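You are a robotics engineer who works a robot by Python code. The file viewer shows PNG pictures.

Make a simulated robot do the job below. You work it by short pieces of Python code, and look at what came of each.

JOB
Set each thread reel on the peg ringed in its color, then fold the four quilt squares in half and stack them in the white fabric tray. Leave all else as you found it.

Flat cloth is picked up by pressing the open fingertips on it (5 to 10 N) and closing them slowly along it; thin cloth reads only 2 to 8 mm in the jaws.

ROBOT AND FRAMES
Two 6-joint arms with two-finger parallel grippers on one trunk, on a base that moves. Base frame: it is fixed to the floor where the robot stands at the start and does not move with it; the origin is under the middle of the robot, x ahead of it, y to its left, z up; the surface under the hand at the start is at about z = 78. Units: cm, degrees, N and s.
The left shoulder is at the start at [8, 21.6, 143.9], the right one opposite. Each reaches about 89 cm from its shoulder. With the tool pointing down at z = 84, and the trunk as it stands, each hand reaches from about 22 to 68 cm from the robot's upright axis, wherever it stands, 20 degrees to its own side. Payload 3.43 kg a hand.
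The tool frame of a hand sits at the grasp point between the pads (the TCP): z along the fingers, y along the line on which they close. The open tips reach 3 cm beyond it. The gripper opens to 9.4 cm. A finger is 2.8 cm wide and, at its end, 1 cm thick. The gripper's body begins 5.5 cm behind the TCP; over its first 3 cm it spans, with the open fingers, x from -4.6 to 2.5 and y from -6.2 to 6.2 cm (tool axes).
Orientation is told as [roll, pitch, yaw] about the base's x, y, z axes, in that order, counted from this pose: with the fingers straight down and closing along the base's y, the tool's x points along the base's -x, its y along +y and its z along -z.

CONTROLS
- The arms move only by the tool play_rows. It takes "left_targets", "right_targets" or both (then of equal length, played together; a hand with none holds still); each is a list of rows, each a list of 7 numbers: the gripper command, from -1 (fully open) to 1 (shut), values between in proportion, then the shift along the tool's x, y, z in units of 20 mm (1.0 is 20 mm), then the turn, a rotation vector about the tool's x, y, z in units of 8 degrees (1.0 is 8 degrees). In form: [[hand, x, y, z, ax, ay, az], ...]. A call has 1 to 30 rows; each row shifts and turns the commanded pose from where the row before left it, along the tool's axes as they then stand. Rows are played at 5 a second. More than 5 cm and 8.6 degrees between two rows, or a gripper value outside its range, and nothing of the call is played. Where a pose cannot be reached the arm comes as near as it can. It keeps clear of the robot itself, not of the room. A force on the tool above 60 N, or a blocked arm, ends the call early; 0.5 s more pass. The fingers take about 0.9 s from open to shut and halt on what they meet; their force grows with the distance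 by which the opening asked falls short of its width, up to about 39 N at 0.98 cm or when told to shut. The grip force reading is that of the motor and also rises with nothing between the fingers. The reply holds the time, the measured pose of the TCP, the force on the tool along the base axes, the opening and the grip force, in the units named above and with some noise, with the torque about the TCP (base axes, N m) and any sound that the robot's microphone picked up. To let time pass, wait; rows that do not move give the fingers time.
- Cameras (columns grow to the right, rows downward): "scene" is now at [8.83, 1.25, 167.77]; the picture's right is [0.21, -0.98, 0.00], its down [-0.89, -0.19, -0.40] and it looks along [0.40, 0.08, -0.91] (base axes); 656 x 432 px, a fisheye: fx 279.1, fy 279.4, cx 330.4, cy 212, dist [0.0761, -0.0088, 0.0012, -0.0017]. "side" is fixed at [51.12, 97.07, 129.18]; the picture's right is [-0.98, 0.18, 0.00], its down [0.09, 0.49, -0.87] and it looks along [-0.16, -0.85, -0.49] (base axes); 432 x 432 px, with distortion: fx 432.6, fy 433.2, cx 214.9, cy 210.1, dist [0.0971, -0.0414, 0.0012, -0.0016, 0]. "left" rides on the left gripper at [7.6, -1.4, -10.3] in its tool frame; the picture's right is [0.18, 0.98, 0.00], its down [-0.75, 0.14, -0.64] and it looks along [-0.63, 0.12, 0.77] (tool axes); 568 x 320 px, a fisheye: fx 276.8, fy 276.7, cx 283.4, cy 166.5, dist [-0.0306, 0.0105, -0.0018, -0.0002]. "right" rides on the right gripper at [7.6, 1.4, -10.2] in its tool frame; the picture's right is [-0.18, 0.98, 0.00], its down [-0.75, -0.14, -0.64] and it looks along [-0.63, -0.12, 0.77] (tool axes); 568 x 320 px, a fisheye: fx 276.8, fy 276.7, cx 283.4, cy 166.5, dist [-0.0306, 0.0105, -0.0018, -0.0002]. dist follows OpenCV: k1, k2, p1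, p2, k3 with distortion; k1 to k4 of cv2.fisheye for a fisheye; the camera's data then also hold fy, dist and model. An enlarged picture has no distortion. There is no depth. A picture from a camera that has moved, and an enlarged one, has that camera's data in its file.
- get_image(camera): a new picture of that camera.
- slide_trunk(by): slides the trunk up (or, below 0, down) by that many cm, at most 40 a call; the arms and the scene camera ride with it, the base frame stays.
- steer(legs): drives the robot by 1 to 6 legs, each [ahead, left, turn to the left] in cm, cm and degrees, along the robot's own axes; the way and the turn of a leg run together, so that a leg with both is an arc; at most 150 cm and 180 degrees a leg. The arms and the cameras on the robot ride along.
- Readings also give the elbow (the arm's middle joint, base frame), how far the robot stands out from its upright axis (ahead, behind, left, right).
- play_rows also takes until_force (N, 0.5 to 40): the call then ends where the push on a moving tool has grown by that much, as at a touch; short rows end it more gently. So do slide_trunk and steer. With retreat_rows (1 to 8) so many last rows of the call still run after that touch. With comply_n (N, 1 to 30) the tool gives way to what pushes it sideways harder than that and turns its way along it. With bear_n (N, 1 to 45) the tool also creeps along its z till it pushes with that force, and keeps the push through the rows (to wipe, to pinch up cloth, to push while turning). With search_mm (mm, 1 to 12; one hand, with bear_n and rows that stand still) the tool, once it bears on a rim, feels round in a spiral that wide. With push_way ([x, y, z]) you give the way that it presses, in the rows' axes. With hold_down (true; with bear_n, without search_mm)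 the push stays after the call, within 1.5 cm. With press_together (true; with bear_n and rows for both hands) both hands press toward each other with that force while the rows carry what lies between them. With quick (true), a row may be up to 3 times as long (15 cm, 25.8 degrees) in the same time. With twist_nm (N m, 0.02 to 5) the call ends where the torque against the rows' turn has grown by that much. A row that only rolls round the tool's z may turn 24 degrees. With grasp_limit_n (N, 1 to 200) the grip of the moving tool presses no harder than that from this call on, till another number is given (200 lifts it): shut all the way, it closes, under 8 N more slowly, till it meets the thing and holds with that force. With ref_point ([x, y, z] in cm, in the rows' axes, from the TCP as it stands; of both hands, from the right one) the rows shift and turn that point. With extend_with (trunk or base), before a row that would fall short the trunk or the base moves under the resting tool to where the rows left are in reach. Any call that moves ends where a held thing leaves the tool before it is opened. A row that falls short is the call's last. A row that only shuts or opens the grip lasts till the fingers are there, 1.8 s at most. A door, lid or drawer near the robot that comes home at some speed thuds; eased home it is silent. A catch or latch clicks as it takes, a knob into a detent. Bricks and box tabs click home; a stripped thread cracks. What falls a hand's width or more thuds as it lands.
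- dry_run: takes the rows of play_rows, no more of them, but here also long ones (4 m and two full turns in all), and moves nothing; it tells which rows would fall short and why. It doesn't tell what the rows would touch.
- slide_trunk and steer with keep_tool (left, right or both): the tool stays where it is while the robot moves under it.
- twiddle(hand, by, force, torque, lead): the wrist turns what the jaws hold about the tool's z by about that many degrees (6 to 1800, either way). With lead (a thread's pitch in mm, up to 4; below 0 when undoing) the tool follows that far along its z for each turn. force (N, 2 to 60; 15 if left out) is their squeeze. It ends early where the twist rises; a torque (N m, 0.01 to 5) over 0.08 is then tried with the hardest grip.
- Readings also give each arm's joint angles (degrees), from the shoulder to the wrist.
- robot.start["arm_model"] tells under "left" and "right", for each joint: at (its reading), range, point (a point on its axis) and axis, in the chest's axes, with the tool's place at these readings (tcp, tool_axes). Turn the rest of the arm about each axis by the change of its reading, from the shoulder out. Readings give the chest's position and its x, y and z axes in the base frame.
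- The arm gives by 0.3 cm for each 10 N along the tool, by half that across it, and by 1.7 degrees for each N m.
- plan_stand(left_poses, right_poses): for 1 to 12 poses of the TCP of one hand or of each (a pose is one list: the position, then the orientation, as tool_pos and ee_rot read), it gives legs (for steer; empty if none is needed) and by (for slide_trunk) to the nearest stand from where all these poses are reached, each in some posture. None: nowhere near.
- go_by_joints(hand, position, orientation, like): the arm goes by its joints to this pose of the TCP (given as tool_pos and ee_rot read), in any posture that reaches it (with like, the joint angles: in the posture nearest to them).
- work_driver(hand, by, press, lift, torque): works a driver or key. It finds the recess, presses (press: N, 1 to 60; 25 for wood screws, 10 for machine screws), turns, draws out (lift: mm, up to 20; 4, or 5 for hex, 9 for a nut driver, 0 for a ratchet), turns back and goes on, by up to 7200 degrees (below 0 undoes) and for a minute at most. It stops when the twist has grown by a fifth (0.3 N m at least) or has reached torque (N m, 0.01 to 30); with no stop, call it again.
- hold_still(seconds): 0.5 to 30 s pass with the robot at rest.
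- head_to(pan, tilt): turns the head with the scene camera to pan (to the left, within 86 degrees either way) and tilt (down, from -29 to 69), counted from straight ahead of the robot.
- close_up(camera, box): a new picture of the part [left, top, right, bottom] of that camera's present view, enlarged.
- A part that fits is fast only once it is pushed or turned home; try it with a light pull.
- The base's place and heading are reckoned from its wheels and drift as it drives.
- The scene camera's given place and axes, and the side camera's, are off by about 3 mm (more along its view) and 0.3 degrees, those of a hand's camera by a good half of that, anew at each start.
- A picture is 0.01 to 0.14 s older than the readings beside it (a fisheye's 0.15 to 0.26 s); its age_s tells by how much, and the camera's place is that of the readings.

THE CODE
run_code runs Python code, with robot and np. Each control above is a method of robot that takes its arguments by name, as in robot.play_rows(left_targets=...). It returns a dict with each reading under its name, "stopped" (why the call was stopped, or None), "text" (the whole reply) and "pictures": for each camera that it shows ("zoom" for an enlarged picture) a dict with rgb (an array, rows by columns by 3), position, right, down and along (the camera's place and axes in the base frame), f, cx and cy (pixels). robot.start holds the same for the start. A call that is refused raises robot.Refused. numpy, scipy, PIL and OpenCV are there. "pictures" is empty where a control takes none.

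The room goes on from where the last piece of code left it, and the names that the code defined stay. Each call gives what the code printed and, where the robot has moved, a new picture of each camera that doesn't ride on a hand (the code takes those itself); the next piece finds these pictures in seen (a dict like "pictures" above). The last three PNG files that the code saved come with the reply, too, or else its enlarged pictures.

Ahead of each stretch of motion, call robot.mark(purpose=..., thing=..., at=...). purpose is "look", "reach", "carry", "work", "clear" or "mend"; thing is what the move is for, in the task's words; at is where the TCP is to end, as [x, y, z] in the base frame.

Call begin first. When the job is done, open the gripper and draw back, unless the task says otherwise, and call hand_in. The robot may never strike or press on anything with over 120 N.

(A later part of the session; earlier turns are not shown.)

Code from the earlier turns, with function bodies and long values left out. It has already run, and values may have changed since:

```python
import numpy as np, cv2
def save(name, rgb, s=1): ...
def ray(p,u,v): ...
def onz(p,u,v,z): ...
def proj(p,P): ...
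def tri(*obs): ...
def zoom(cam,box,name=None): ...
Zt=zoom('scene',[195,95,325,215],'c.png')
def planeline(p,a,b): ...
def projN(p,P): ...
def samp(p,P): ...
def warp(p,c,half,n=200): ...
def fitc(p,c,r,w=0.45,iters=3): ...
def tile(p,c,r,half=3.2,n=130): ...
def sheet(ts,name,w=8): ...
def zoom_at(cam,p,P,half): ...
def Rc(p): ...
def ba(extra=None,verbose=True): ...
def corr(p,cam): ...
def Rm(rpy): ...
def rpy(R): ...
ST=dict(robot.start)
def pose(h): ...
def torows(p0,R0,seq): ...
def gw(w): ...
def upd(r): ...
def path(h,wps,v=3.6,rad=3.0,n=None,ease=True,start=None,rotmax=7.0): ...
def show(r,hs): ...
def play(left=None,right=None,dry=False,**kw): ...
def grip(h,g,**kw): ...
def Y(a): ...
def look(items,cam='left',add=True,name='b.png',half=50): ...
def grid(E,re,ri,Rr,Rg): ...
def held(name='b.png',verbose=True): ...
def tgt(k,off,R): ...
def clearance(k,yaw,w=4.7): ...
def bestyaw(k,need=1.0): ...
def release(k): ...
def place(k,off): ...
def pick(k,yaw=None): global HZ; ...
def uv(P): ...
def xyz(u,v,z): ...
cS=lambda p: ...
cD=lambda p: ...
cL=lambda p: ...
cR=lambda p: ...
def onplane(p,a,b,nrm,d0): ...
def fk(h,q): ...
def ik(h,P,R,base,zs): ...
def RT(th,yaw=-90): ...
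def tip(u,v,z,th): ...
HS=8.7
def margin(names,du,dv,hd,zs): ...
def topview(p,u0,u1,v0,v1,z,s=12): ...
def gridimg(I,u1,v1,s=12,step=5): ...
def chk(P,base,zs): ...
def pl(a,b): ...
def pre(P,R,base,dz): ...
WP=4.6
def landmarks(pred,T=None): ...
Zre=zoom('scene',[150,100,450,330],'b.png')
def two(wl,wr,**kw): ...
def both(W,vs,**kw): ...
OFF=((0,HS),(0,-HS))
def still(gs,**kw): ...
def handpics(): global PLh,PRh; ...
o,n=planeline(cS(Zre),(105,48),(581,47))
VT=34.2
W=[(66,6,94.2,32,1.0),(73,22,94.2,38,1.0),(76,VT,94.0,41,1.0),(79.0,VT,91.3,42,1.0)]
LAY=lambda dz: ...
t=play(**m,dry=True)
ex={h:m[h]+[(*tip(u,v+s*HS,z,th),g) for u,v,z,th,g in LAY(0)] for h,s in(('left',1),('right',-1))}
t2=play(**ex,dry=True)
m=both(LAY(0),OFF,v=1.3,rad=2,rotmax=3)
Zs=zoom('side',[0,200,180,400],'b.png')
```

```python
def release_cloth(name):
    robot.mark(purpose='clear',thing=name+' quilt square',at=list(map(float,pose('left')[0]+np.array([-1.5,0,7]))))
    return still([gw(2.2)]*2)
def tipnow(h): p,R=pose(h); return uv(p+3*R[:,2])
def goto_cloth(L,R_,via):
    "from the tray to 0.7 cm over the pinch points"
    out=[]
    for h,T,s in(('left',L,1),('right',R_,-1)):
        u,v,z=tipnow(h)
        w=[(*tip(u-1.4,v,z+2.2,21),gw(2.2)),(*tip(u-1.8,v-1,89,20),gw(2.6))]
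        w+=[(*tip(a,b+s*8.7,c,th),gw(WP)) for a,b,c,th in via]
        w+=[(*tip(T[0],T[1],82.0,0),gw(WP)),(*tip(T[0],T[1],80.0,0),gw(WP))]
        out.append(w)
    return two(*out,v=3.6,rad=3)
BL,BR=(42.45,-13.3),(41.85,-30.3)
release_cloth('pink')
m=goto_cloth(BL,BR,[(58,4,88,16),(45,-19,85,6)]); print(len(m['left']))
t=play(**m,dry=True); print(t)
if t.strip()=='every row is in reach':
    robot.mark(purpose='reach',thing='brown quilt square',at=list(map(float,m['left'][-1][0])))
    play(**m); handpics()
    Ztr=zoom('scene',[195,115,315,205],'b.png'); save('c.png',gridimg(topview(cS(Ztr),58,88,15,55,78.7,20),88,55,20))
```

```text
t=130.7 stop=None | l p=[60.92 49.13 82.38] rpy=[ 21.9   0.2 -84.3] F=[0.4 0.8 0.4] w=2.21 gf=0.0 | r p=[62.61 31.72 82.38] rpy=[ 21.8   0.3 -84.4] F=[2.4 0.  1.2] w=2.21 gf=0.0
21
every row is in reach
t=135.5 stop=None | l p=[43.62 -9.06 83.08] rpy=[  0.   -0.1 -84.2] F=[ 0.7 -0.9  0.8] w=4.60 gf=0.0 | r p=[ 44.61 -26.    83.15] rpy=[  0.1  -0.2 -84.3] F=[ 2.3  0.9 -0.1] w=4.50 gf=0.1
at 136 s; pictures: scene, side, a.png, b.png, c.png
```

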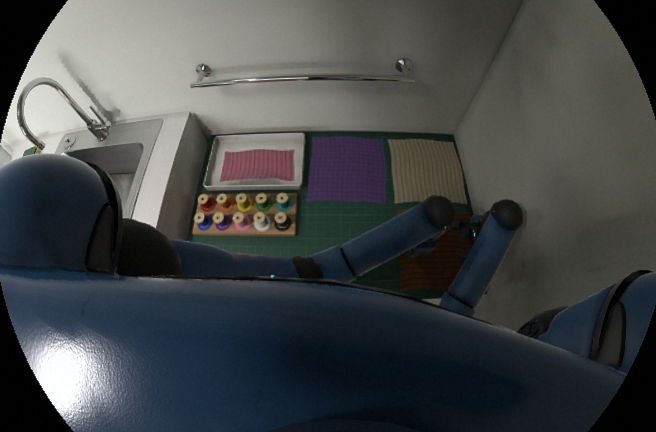

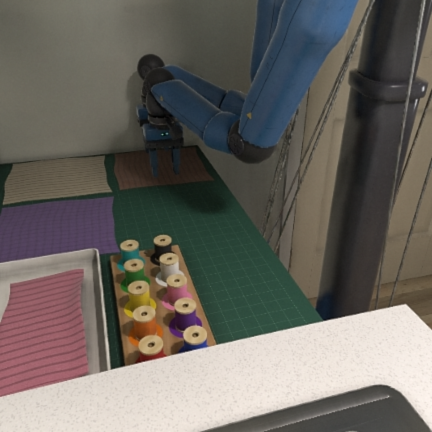

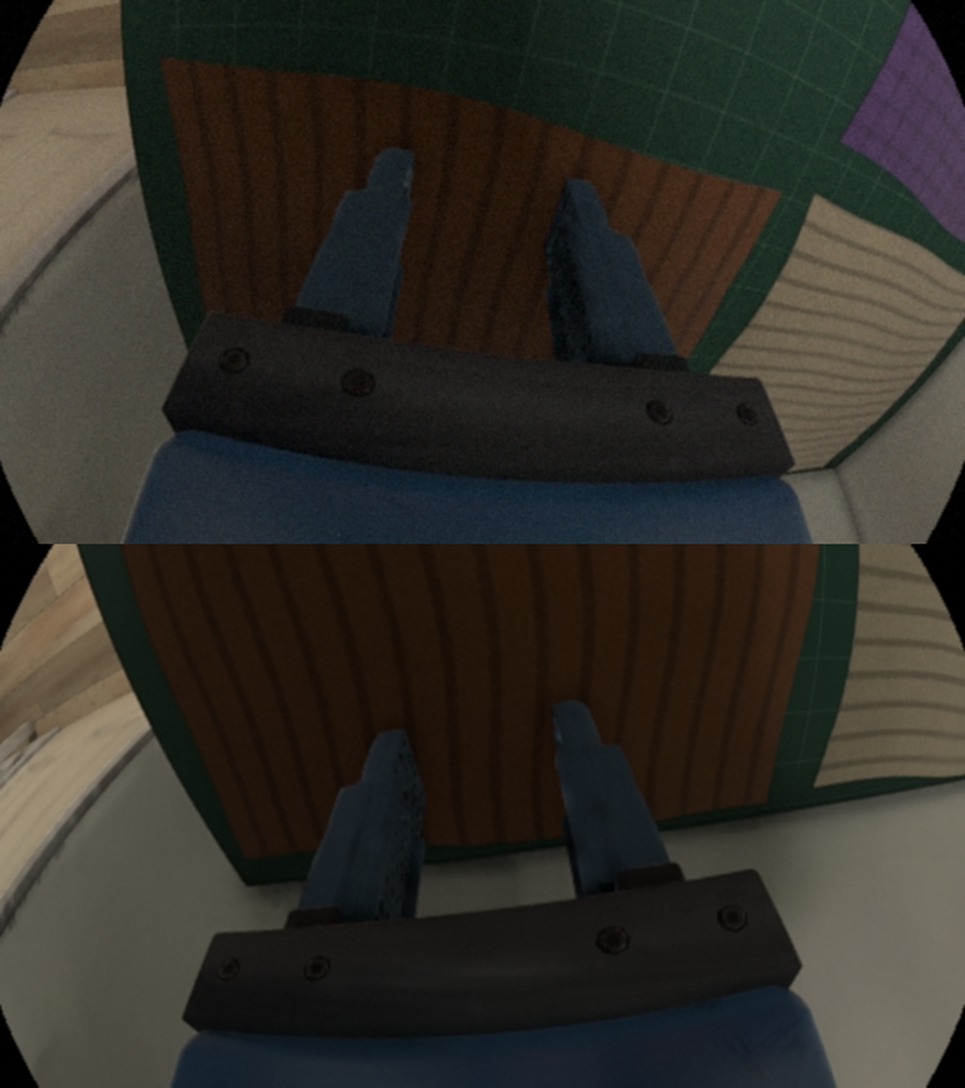

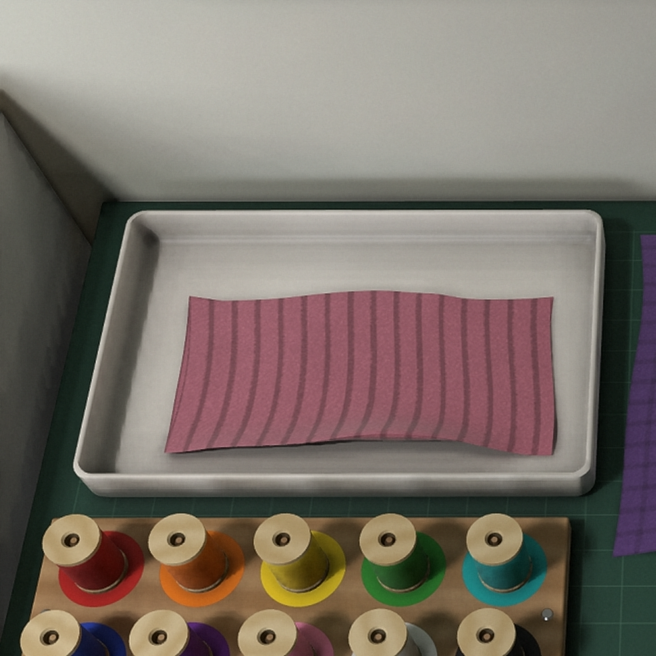

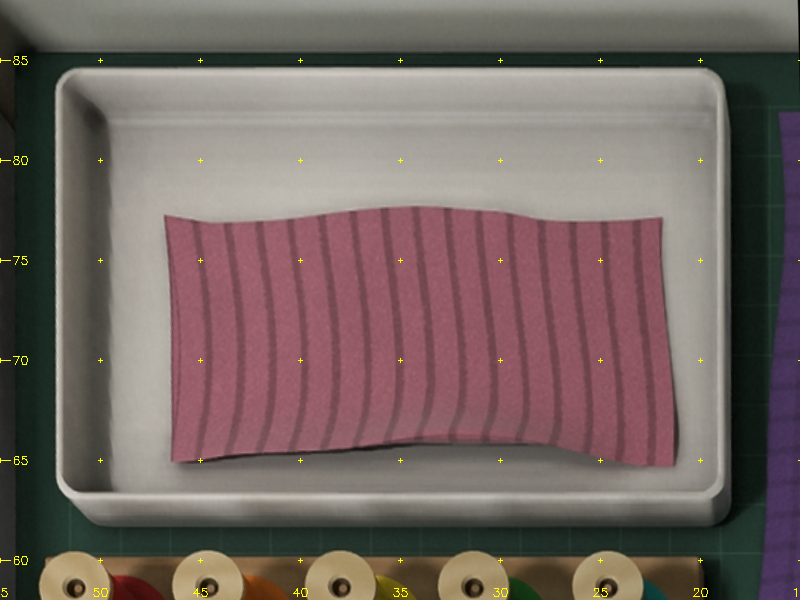

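```python
def midline(px):
    C=[uv(onz(p,a/1.7,b/1.7,78.2)) for p,(a,b) in zip((cL(PLh),cL(PLh),cR(PRh),cR(PRh)),px)]
    print(np.array(C)[:,:2].tolist()); a=(C[0]+C[1])/2; b=(C[2]+C[3])/2
    return lambda v: a[0]+(b[0]-a[0])*(v-a[1])/(b[1]-a[1])
f=midline([(161,58),(780,191),(243,858-544),(767,801-544)]); print(f(BL[1]),f(BR[1]))
def pinch(name,L,R_):
    robot.mark(purpose='work',thing=name+' quilt square',at=list(map(float,tip(*L,78.1,0)[0])))
    m={h:[(*tip(T[0],T[1],z,0),gw(WP)) for z in(79.1,78.5,78.2)] for h,T in(('left',L),('right',R_))}
    r=play(**m); assert not r['stopped']
    r=still([gw(WP)]*5+[gw(w) for w in np.linspace(4.0,0,9)]+[1.0]*2,bear_n=9,grasp_limit_n=200)
    handpics()
assert abs(f(BL[1])-BL[0])<0.6 and abs(f(BR[1])-BR[0])<0.6
BL=((f(BL[1])+BL[0])/2,BL[1]); BR=((f(BR[1])+BR[0])/2,BR[1])
pinch('brown',BL,BR)
```

```text
[[29.86259559814202, -9.944074155962586], [54.905138200133926, -11.035354958539187], [28.947850165278286, -34.769166658003435], [54.340265031095875, -35.858053386116445]]
42.300113915573405 41.79347473261382
t=136.5 stop=None | l p=[43.51 -9.03 81.19] rpy=[  0.   -0.1 -84.2] F=[ 0.1 -0.6 -0.4] w=4.60 gf=0.1 | r p=[ 44.63 -26.04  81.17] rpy=[  0.1  -0.2 -84.3] F=[2.3 1.2 3.2] w=4.50 gf=0.0
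t=146.3 stop=None | l p=[43.46 -9.13 81.1 ] rpy=[  0.2   0.1 -84.4] F=[ 0.5 -2.2  7.4] w=0.21 gf=14.7 | r p=[ 44.61 -26.01  81.11] rpy=[  0.1  -0.2 -84.6] F=[ 0.3  0.2 11.7] w=0.21 gf=16.0
at 146 s; pictures: scene, side, a.png
```

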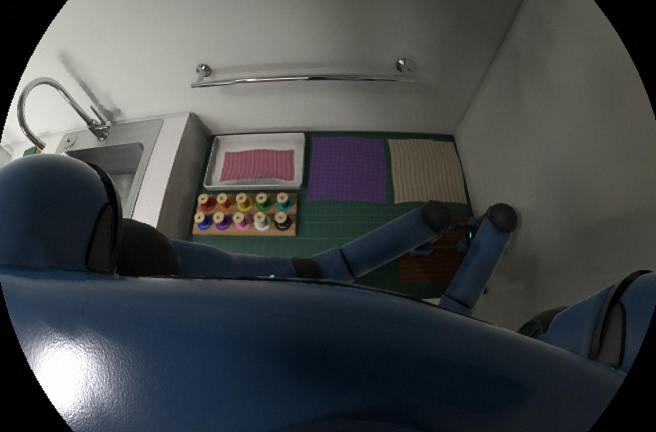

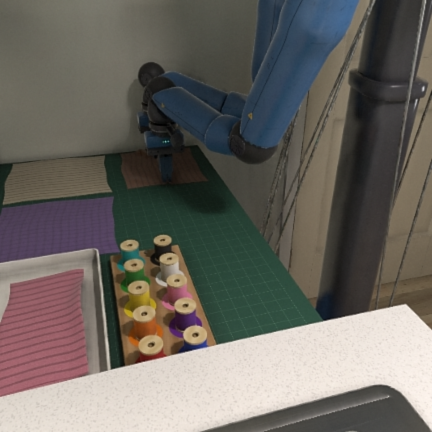

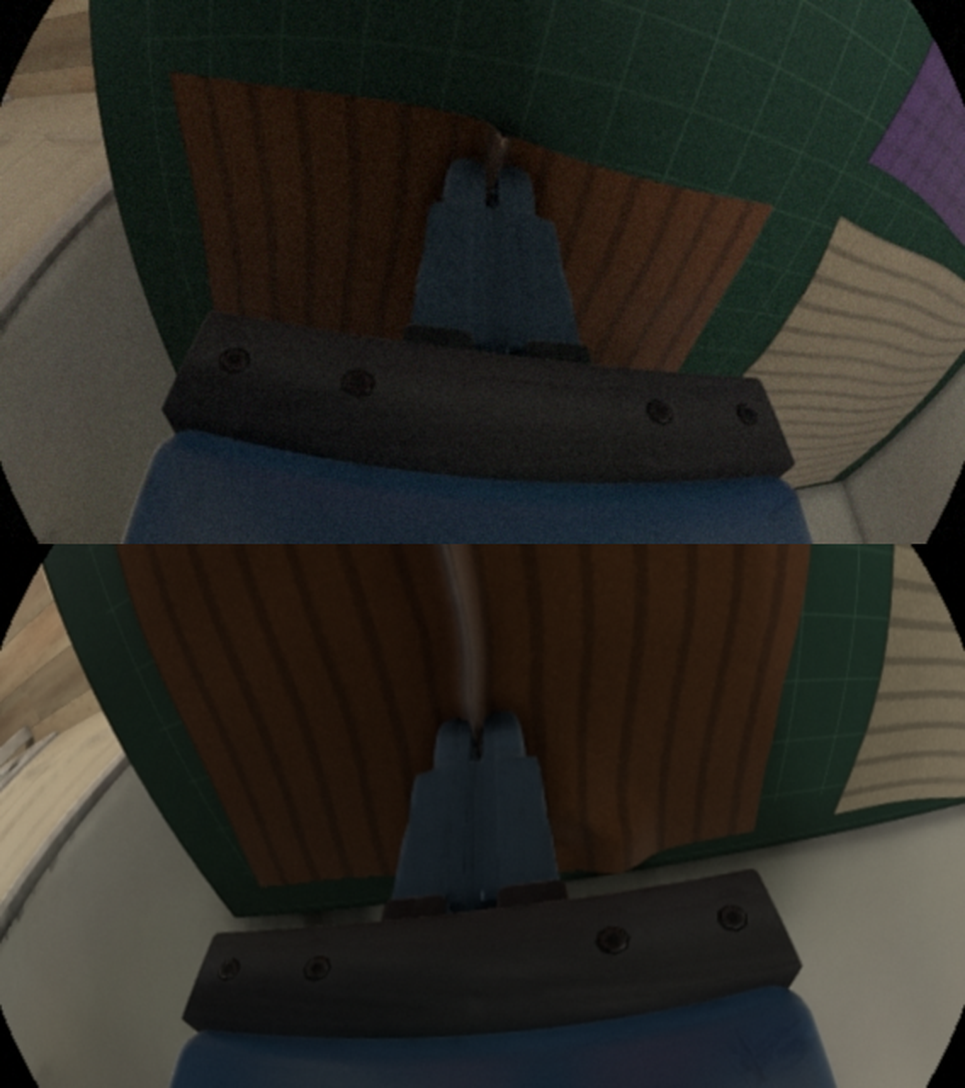

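```python
def lift_carry(name,W1,W2,hs,du):
    m=both(W1,((du,hs),(-du,-hs)),v=1.8,rotmax=4)
    t=play(**m,dry=True); assert t.strip()=='every row is in reach',t
    robot.mark(purpose='work',thing=name+' quilt square',at=list(map(float,m['left'][-1][0])))
    r=play(**m); assert not r['stopped'] and min(r['left_grip_width'],r['right_grip_width'])>0.12
    handpics(); save('c.png',np.vstack([PLh['rgb'],PRh['rgb']]),1.3)
    m=both(W2,((0,hs),(0,-hs)),v=2.8,rad=6)
    t=play(**m,dry=True); assert t.strip()=='every row is in reach',t
    robot.mark(purpose='carry',thing=name+' quilt square',at=list(map(float,m['left'][-1][0])))
    r=play(**m); handpics()
uL,uR=tipnow('left'),tipnow('right'); uc,vc=(uL+uR)[:2]/2; hs=(uL[1]-uR[1])/2; du=(uL[0]-uR[0])/2; print(uc,vc,hs,du)
VT=34.0+(vc-(-22.9))
lift_carry('brown',[(uc+0.3,vc,82,3,1.0),(48,vc+2,90,22,1.0),(55,vc+7,93.5,28,1.0)],
  [(67,5,94.4,33,1.0),(73,22,94.4,38,1.0),(76,VT,94.2,41,1.0),(78.6,VT,91.8,43,1.0)],hs,du)
Ztr=zoom('scene',[180,95,320,205],'b.png')
```

```text
42.10368084785169 -21.81377159428967 8.463522124480031 0.2595948947796849
t=149.6 stop=None | l p=[54.28 -1.06 95.62] rpy=[ 27.7   0.2 -84.4] F=[-1.6 -1.2  1.2] w=0.21 gf=14.1 | r p=[ 55.4  -18.04  95.76] rpy=[ 27.9   0.1 -84.1] F=[0.  0.  0.8] w=0.21 gf=15.4
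t=155.6 stop=None | l p=[71.96 50.86 93.75] rpy=[ 43.2  -0.1 -84.3] F=[1.  0.4 1.3] w=0.21 gf=14.1 | r p=[73.61 34.05 94.03] rpy=[ 42.9  -0.1 -84.2] F=[2.1 0.9 1.6] w=0.21 gf=15.6
at 157 s; pictures: scene, side, c.png, a.png, b.png
```

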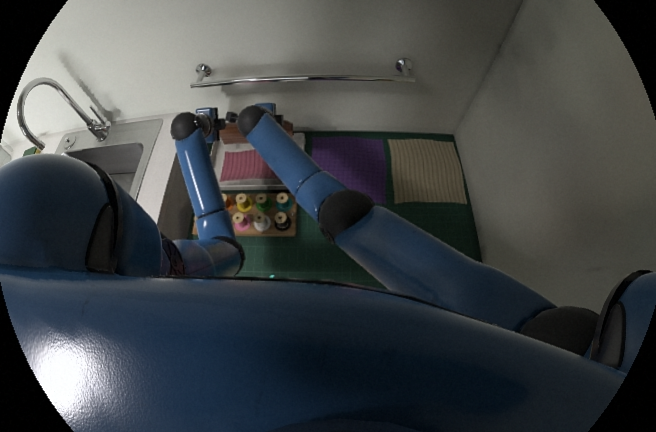

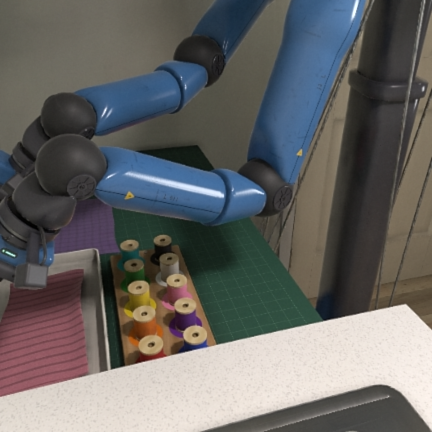

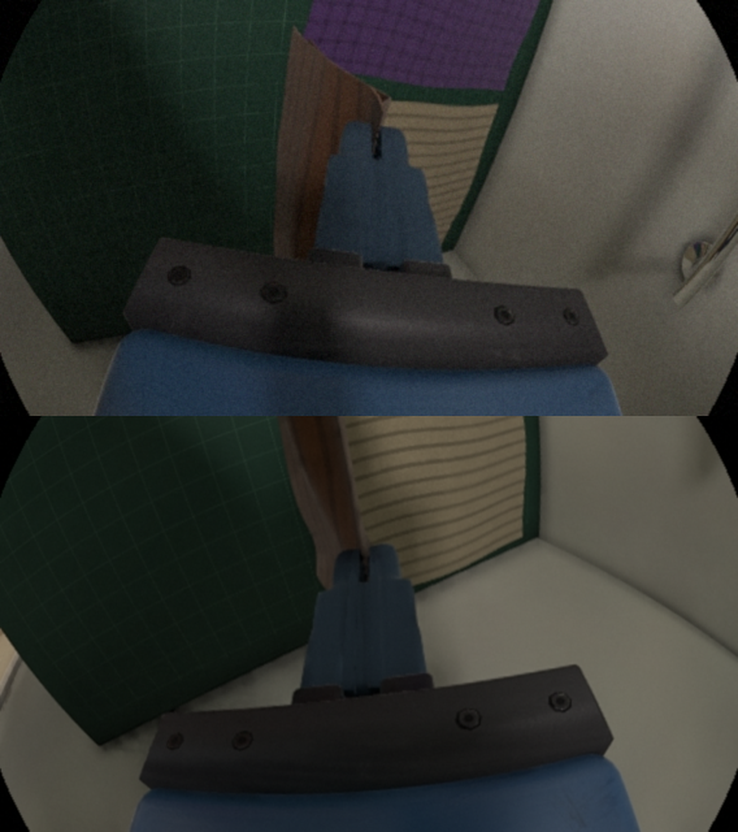

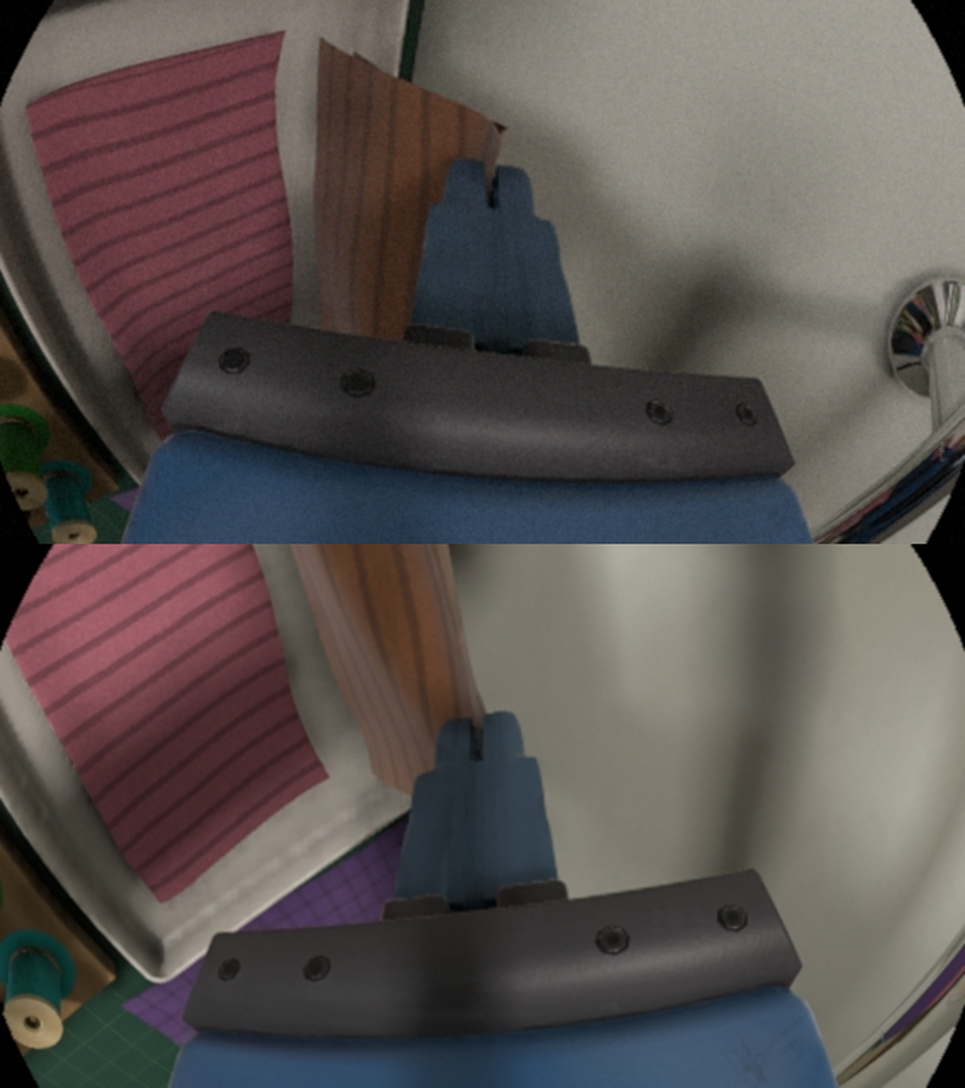

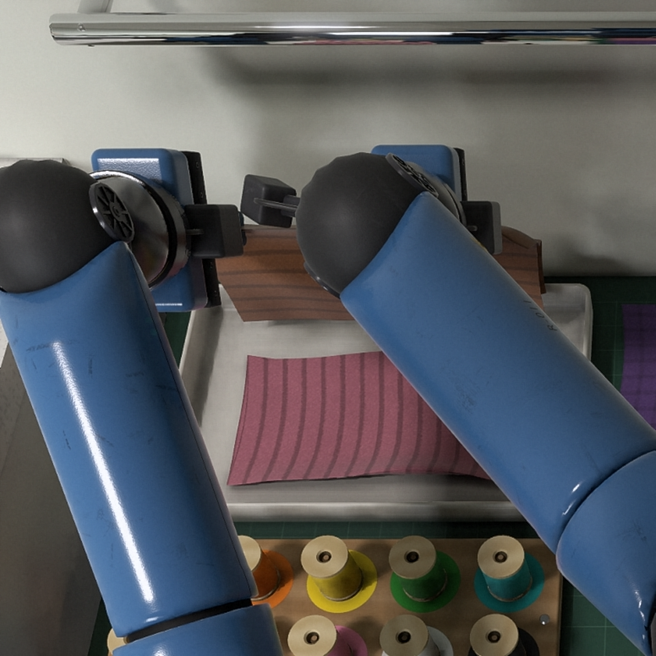

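```python
P,e=tri((cL(PLh),320/1.7,37/1.7),(cS(Ztr),243,321)); print(uv(P),e,tipnow('left'),tipnow('right'))
o,n=planeline(cS(Ztr),(243,321),(352,319))
for a,b in[(293,548),(330,650),(360,740),(373,775)]: print(uv(onplane(cR(PRh),a/1.7,(b-544)/1.7,n,o@n)))
for a,b in[(315,180),(322,330)]: print(uv(onplane(cL(PLh),a/1.7,b/1.7,n,o@n)))
print('pink corner',uv(tri((cL(PLh),286/1.7,31/1.7),(cS(Ztr),248,355))[0]),uv(tri((cL(PLh),26/1.7,104/1.7),(cS(Ztr),227,485))[0]))
```

```text
[78.19 46.48 81.2 ] [0.44, 0.44] [78.66 43.54 91.56] [78.64 26.66 91.83]
[78.6  34.76 81.65]
[78.97 29.32 81.33]
[78.77 24.34 81.71]
[78.75 22.16 81.79]
[76.16 41.36 84.53]
[76.12 32.6  84.81]
pink corner [77.05 46.62 78.89] [64.59 46.16 79.2 ]
at 157 s; pictures: none, as the robot has not moved
```

```python
def lay(name,dz,hs,du=0):
    W=[(77.0+du,VT,89.6+dz,40,1.0),(71.9+du,VT,85.3+dz,32,1.0),(68.5+du,VT,82.2+dz,26,1.0),(66.6+du,VT,80.1+dz,22,1.0)]
    m=both(W,((0,hs),(0,-hs)),v=1.3,rad=2,rotmax=3)
    t=play(**m,dry=True); assert t.strip()=='every row is in reach',t
    robot.mark(purpose='carry',thing=name+' quilt square',at=list(map(float,m['left'][-1][0])))
    play(**m); handpics(); return zoom('side',[0,200,180,400],'b.png')
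Zs=lay('brown',0,hs)
```

```text
t=160.4 stop=None | l p=[60.82 49.8  82.96] rpy=[ 21.9  -0.1 -84.2] F=[-1.5  1.   0.2] w=0.21 gf=14.5 | r p=[62.53 32.98 82.89] rpy=[ 22.2   0.1 -84.6] F=[2.4 1.1 1. ] w=0.21 gf=15.7
at 161 s; pictures: scene, side, a.png, b.png
```

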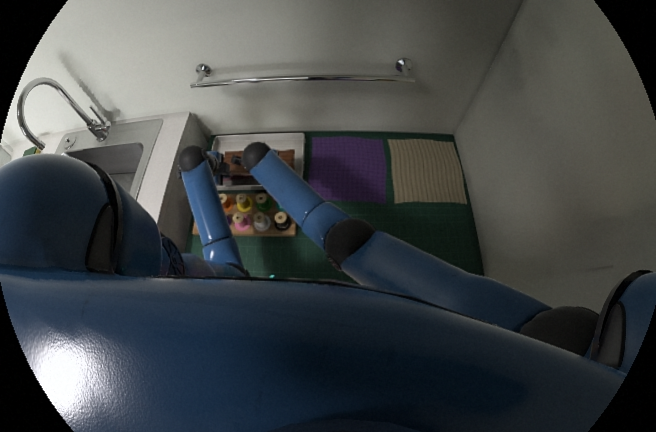

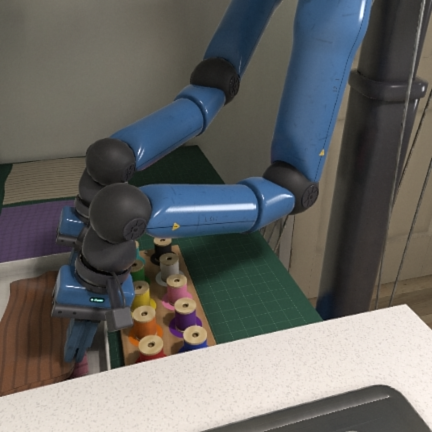

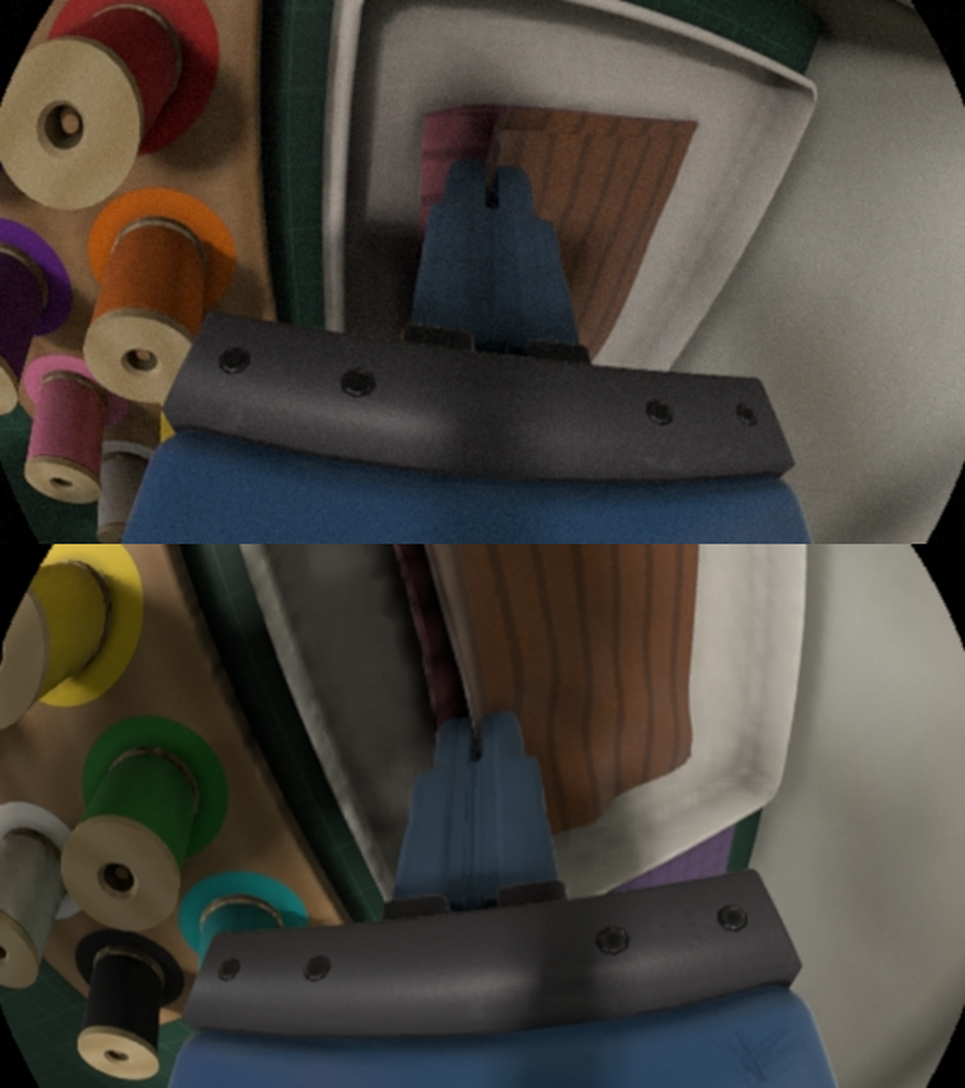

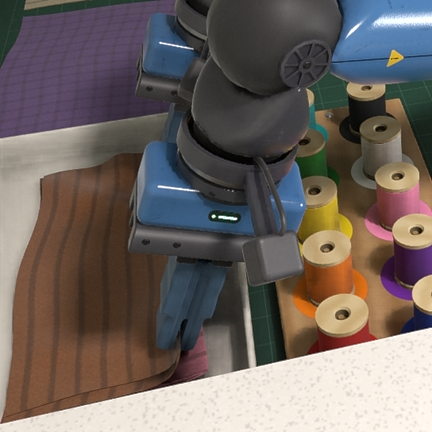

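```python
PLp,PRp=(70.33,12.9),(69.67,-4.5)
release_cloth('brown')
m=goto_cloth(PLp,PRp,[(68.5,10,86.5,7)]); print(len(m['left']))
t=play(**m,dry=True); print(t)
if t.strip()=='every row is in reach':
    robot.mark(purpose='reach',thing='purple quilt square',at=list(map(float,m['left'][-1][0])))
    play(**m); handpics()
    Ztr=zoom('scene',[195,115,315,205]); save('c.png',gridimg(topview(cS(Ztr),58,88,15,55,79.2,20),88,55,20))
    Zs=zoom('side',[0,240,150,400],'b.png')
```

```text
t=161.5 stop=None | l p=[60.87 49.81 82.93] rpy=[ 21.8   0.  -84.2] F=[-1.   1.4  0.4] w=2.21 gf=0.0 | r p=[62.54 33.01 82.91] rpy=[ 22.2   0.1 -84.6] F=[2.5 1.4 0.9] w=2.21 gf=0.1
13
every row is in reach
t=165.1 stop=None | l p=[68.58 19.73 83.12] rpy=[  0.   -0.1 -84.4] F=[0.1 1.4 0.7] w=4.63 gf=0.0 | r p=[69.82  2.33 82.91] rpy=[ -0.3   0.2 -84.4] F=[1.1 0.3 0.5] w=4.60 gf=0.0
at 165 s; pictures: scene, side, a.png, c.png, b.png
```

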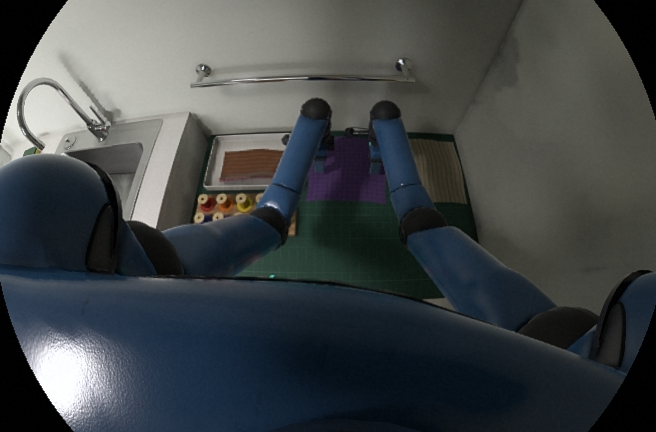

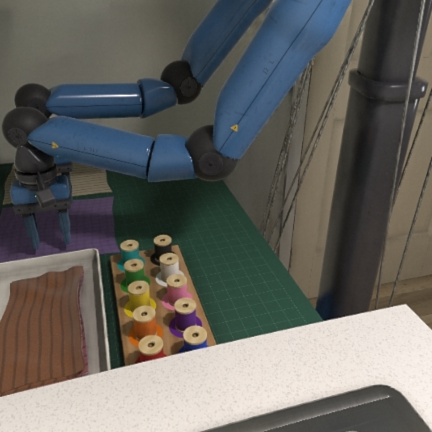

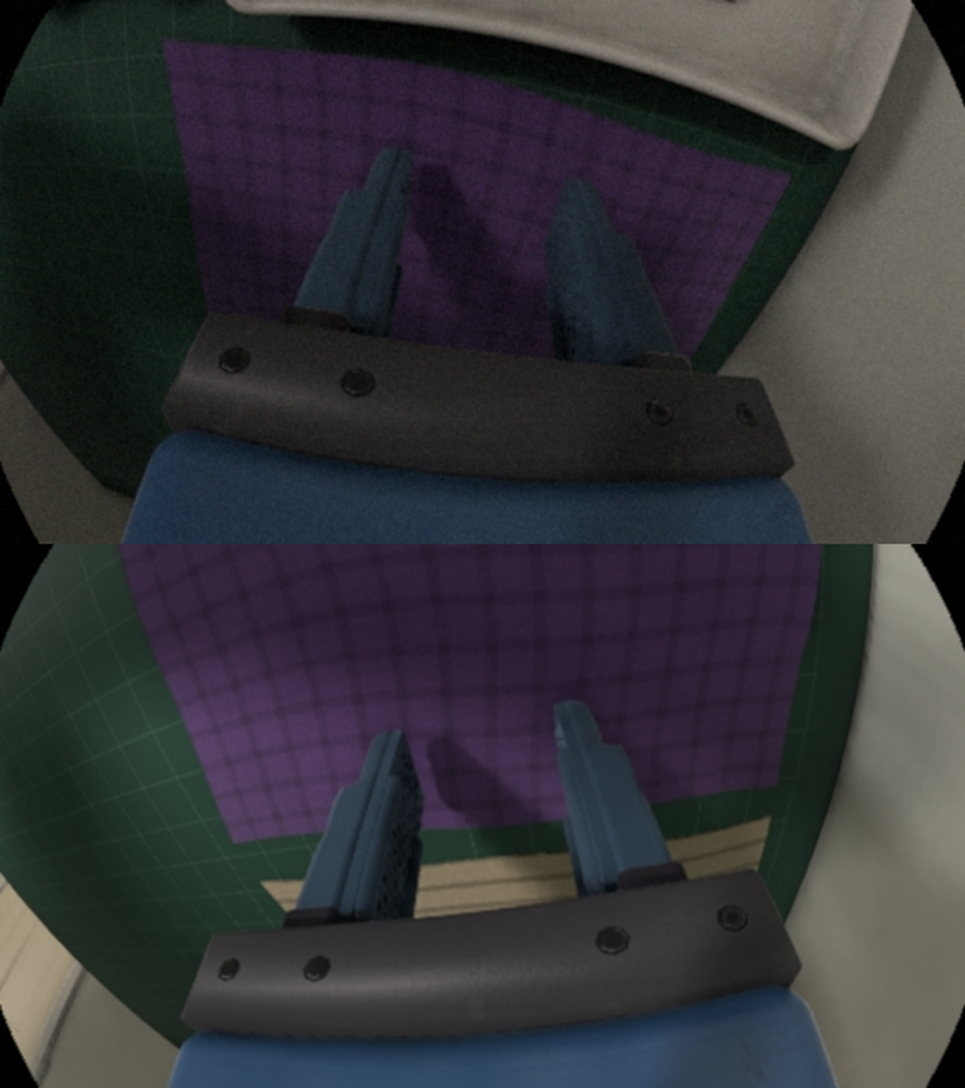

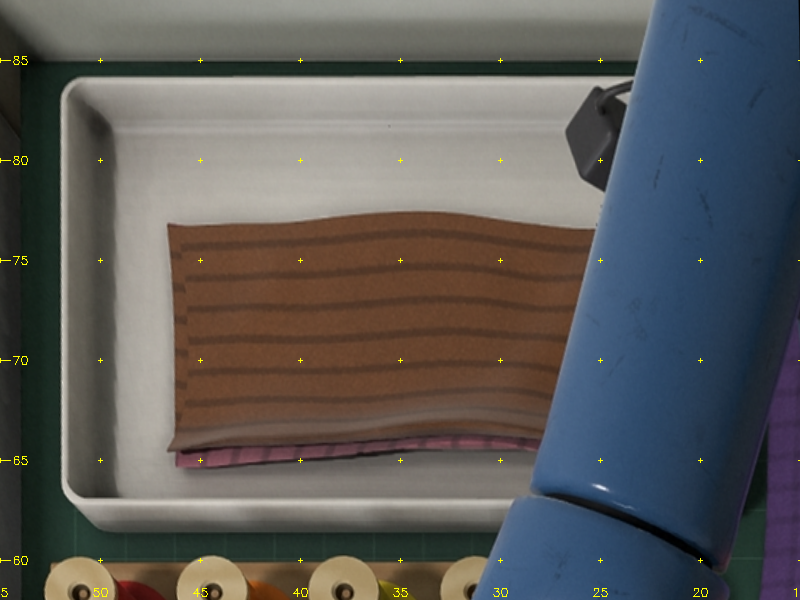

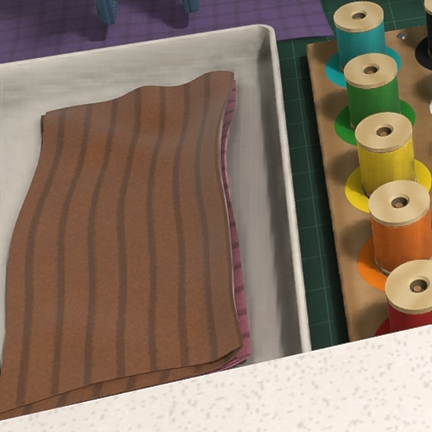

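```python
Zq=zoom('side',[5,240,95,320]); save('b.png',Zq['rgb'],2)
Zq2=zoom('scene',[212,140,292,190],'c.png')
f=midline([(165,40),(791,176),(232,843-544),(778,784-544)]); print(f(PLp[1]),f(PRp[1]))
print(uv(tri((cS(Ztr),*proj(cS(Ztr),xyz(65.45,46.65,79.2))),(cD(Zs),237,345))[0]))
```

```text
[[57.764375728284506, 16.991080087916263], [82.79200244186694, 15.910398252805454], [56.84980972838969, -7.845849271249643], [82.3317209410985, -8.94154963200057]]
70.17994325734433 69.69850057160839
[65.1  46.21 80.05]
at 165 s; pictures: b.png, c.png
```

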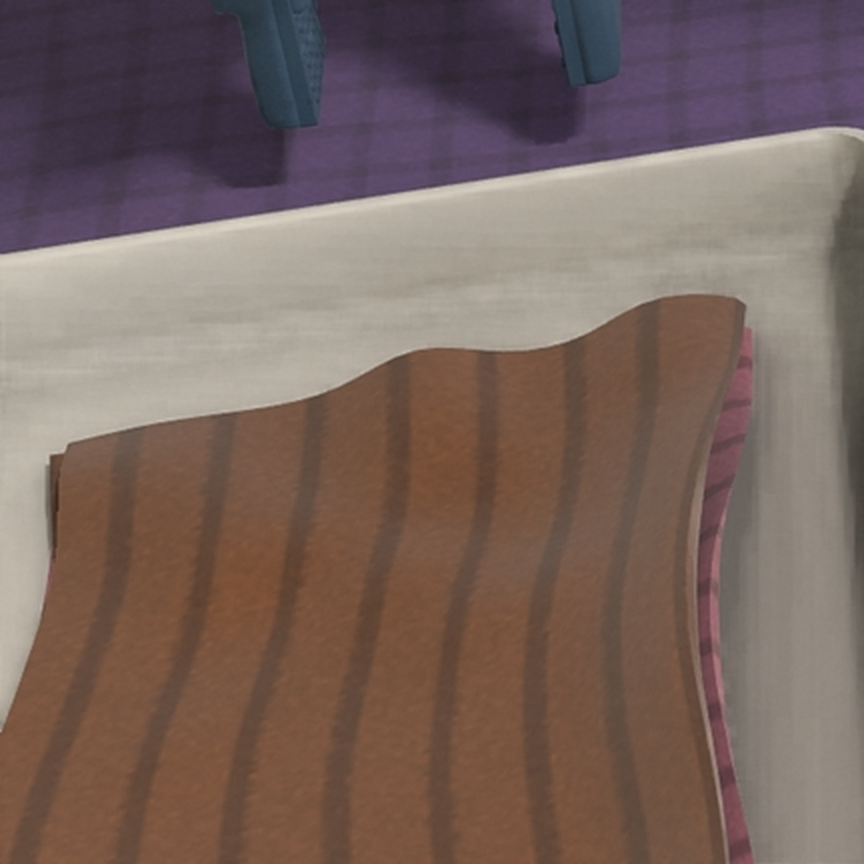

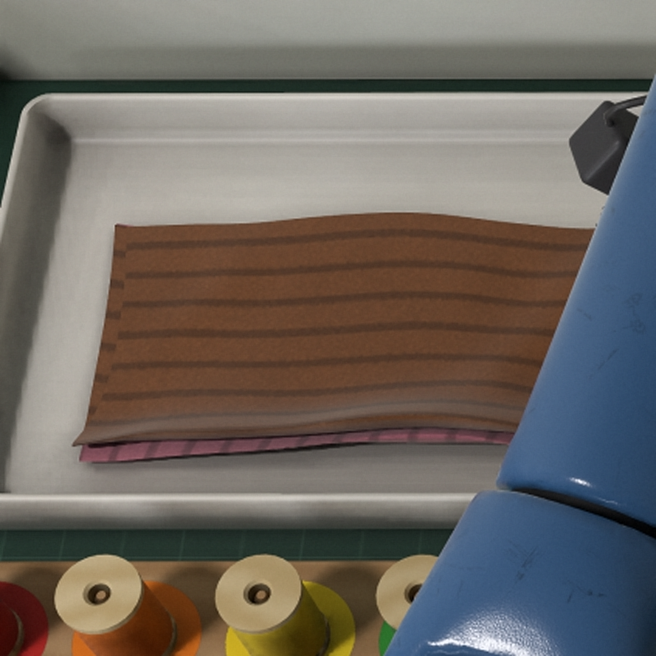

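```python
PLp=(70.2,12.9); PRp=(69.68,-4.5)
pinch('purple',PLp,PRp); save('b.png',np.vstack([PLh['rgb'],PRh['rgb']]),1.3)
assert 0.12<ST['left_grip_width']<0.8 and 0.12<ST['right_grip_width']<0.8
uL,uR=tipnow('left'),tipnow('right'); uc,vc=(uL+uR)[:2]/2; hs=(uL[1]-uR[1])/2; du=(uL[0]-uR[0])/2; print(uc,vc,hs,du)
VT=34.0+(vc-4.1)
lift_carry('purple',[(uc,vc,82,4,1.0),(uc+0.5,vc,90,23,1.0),(uc+1.5,vc+1,94.2,32,1.0)],
  [(73.5,20,94.5,38,1.0),(76,VT,94.4,41,1.0),(78.6,VT,92.4,44,1.0)],hs,du)
Ztr=zoom('scene',[180,95,320,205],'b.png')
```

```text
t=166.1 stop=None | l p=[68.61 19.72 81.24] rpy=[  0.   -0.1 -84.4] F=[-0.8  1.3  0.2] w=4.63 gf=0.1 | r p=[69.84  2.35 81.24] rpy=[  0.2   0.2 -84.4] F=[0.5 1.5 3. ] w=4.60 gf=0.0
t=175.2 stop=None | l p=[68.53 19.65 81.1 ] rpy=[  0.3  -0.2 -84.5] F=[-1.3 -2.7  8.3] w=0.18 gf=10.6 | r p=[69.82  2.47 81.12] rpy=[  0.3   0.2 -84.3] F=[-0.3  3.  11. ] w=0.21 gf=21.1
69.94262047549557 4.210519435631818 8.601312999021248 0.20202153110896148
t=177.9 stop=None | l p=[68.44 20.67 96.25] rpy=[ 31.8  -0.1 -84.2] F=[ 1.2 -1.8 -0.1] w=0.18 gf=10.5 | r p=[69.62  3.5  96.24] rpy=[ 31.9  -0.3 -84.3] F=[-0.4  3.5  0.8] w=0.21 gf=21.4
t=182.0 stop=None | l p=[72.04 50.05 94.64] rpy=[ 44.    0.2 -84.7] F=[-1.9 -3.1  1.9] w=0.18 gf=11.0 | r p=[73.7  32.93 94.58] rpy=[ 43.9   0.1 -84.3] F=[1.3 3.4 0. ] w=0.21 gf=21.4
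at 183 s; pictures: scene, side, c.png, a.png, b.png
```

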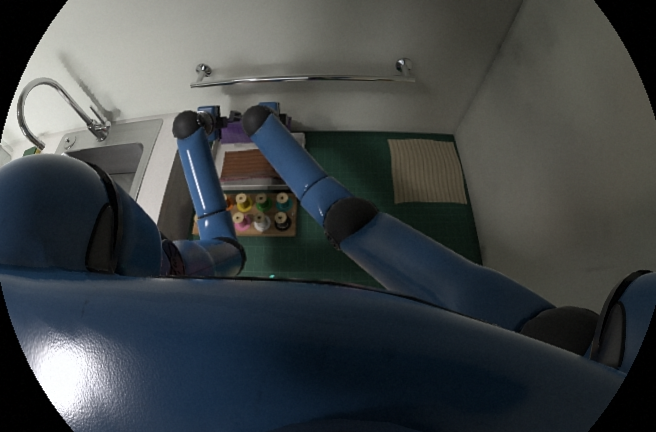

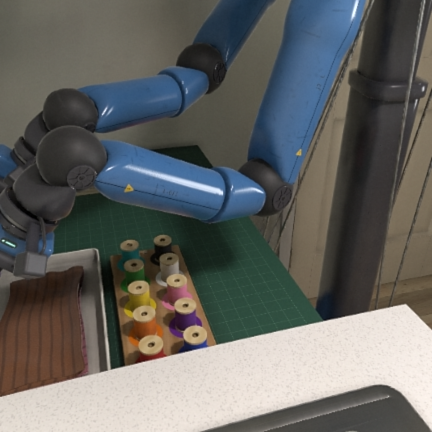

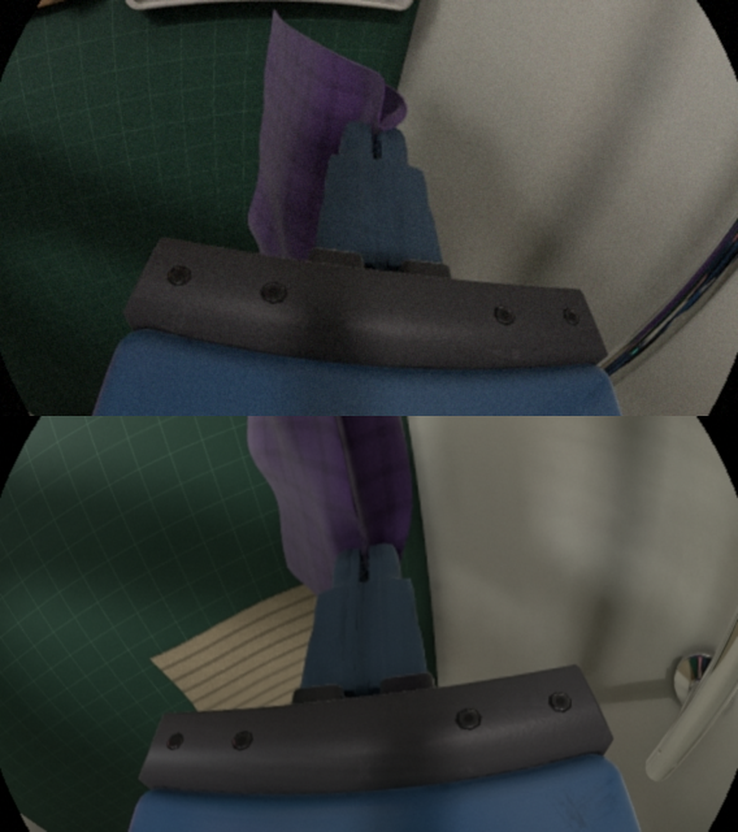

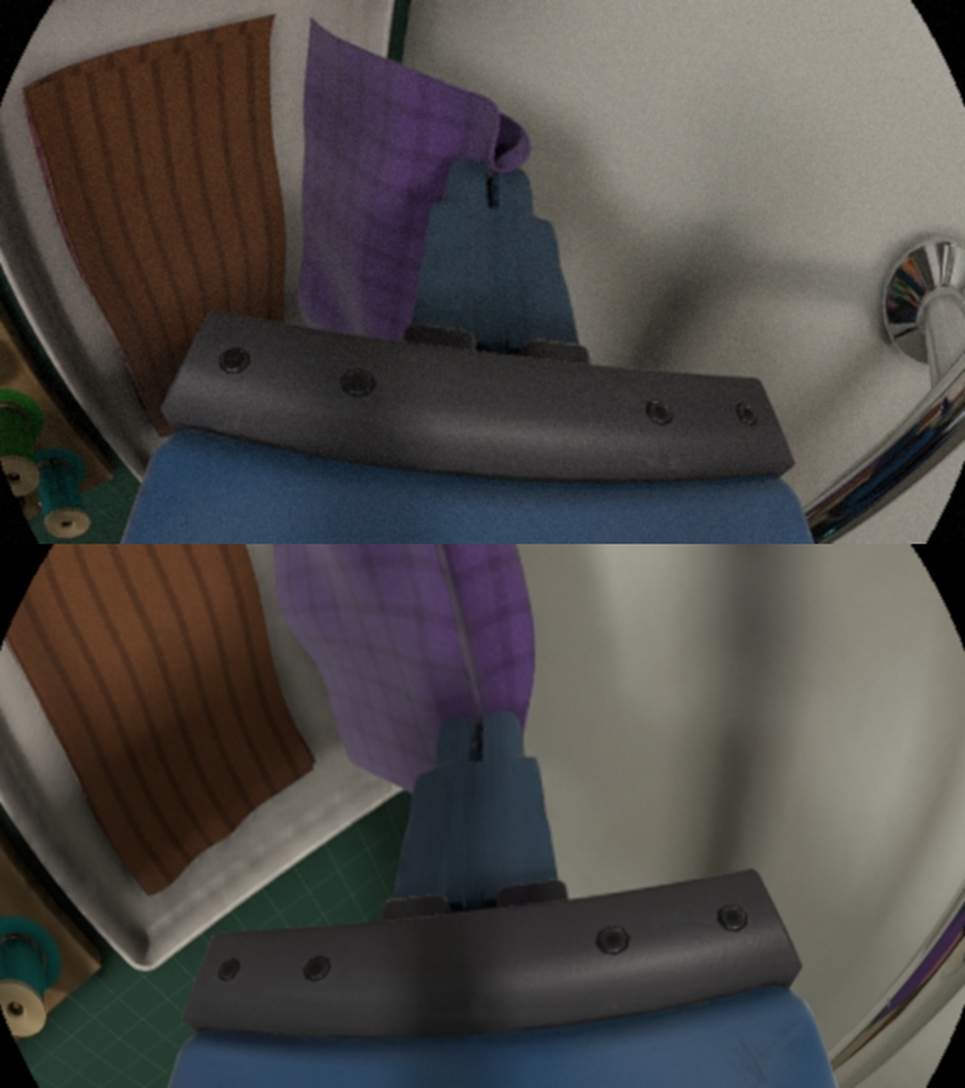

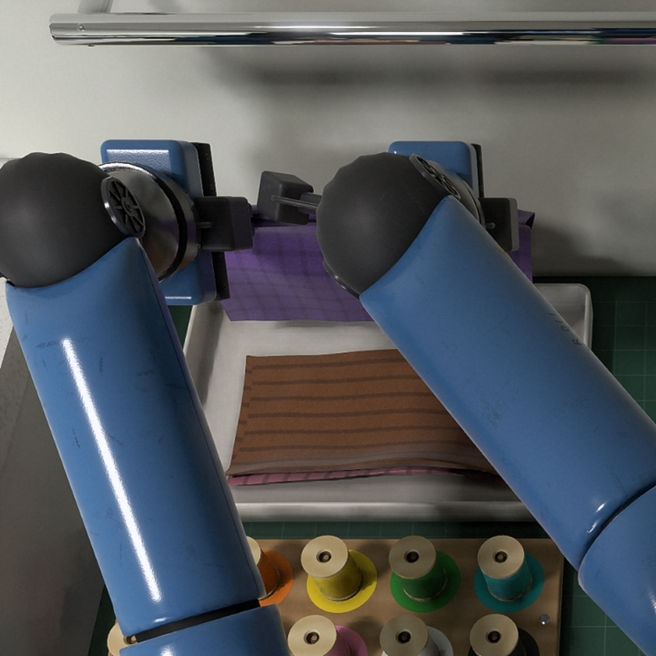

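```python
Zq=zoom('left',[165,0,335,140]); save('a.png',np.clip(Zq['rgb']*1.6,0,255),1.5)
Zq2=zoom('right',[140,0,340,170]); save('b.png',np.clip(Zq2['rgb']*1.4,0,255),1.5)
Zq3=zoom('scene',[210,100,310,160]); save('c.png',np.clip(Zq3['rgb']*1.5,0,255),1.3)
P,e=tri((cL(PLh),311/1.7,17/1.7),(cS(Ztr),230,320)); print(uv(P),e,tipnow('left'),tipnow('right'))
```

```text
[77.46 46.84 82.57] [0.24, 0.24] [78.69 42.73 92.48] [78.66 25.54 92.42]
at 183 s; pictures: a.png, b.png, c.png
```

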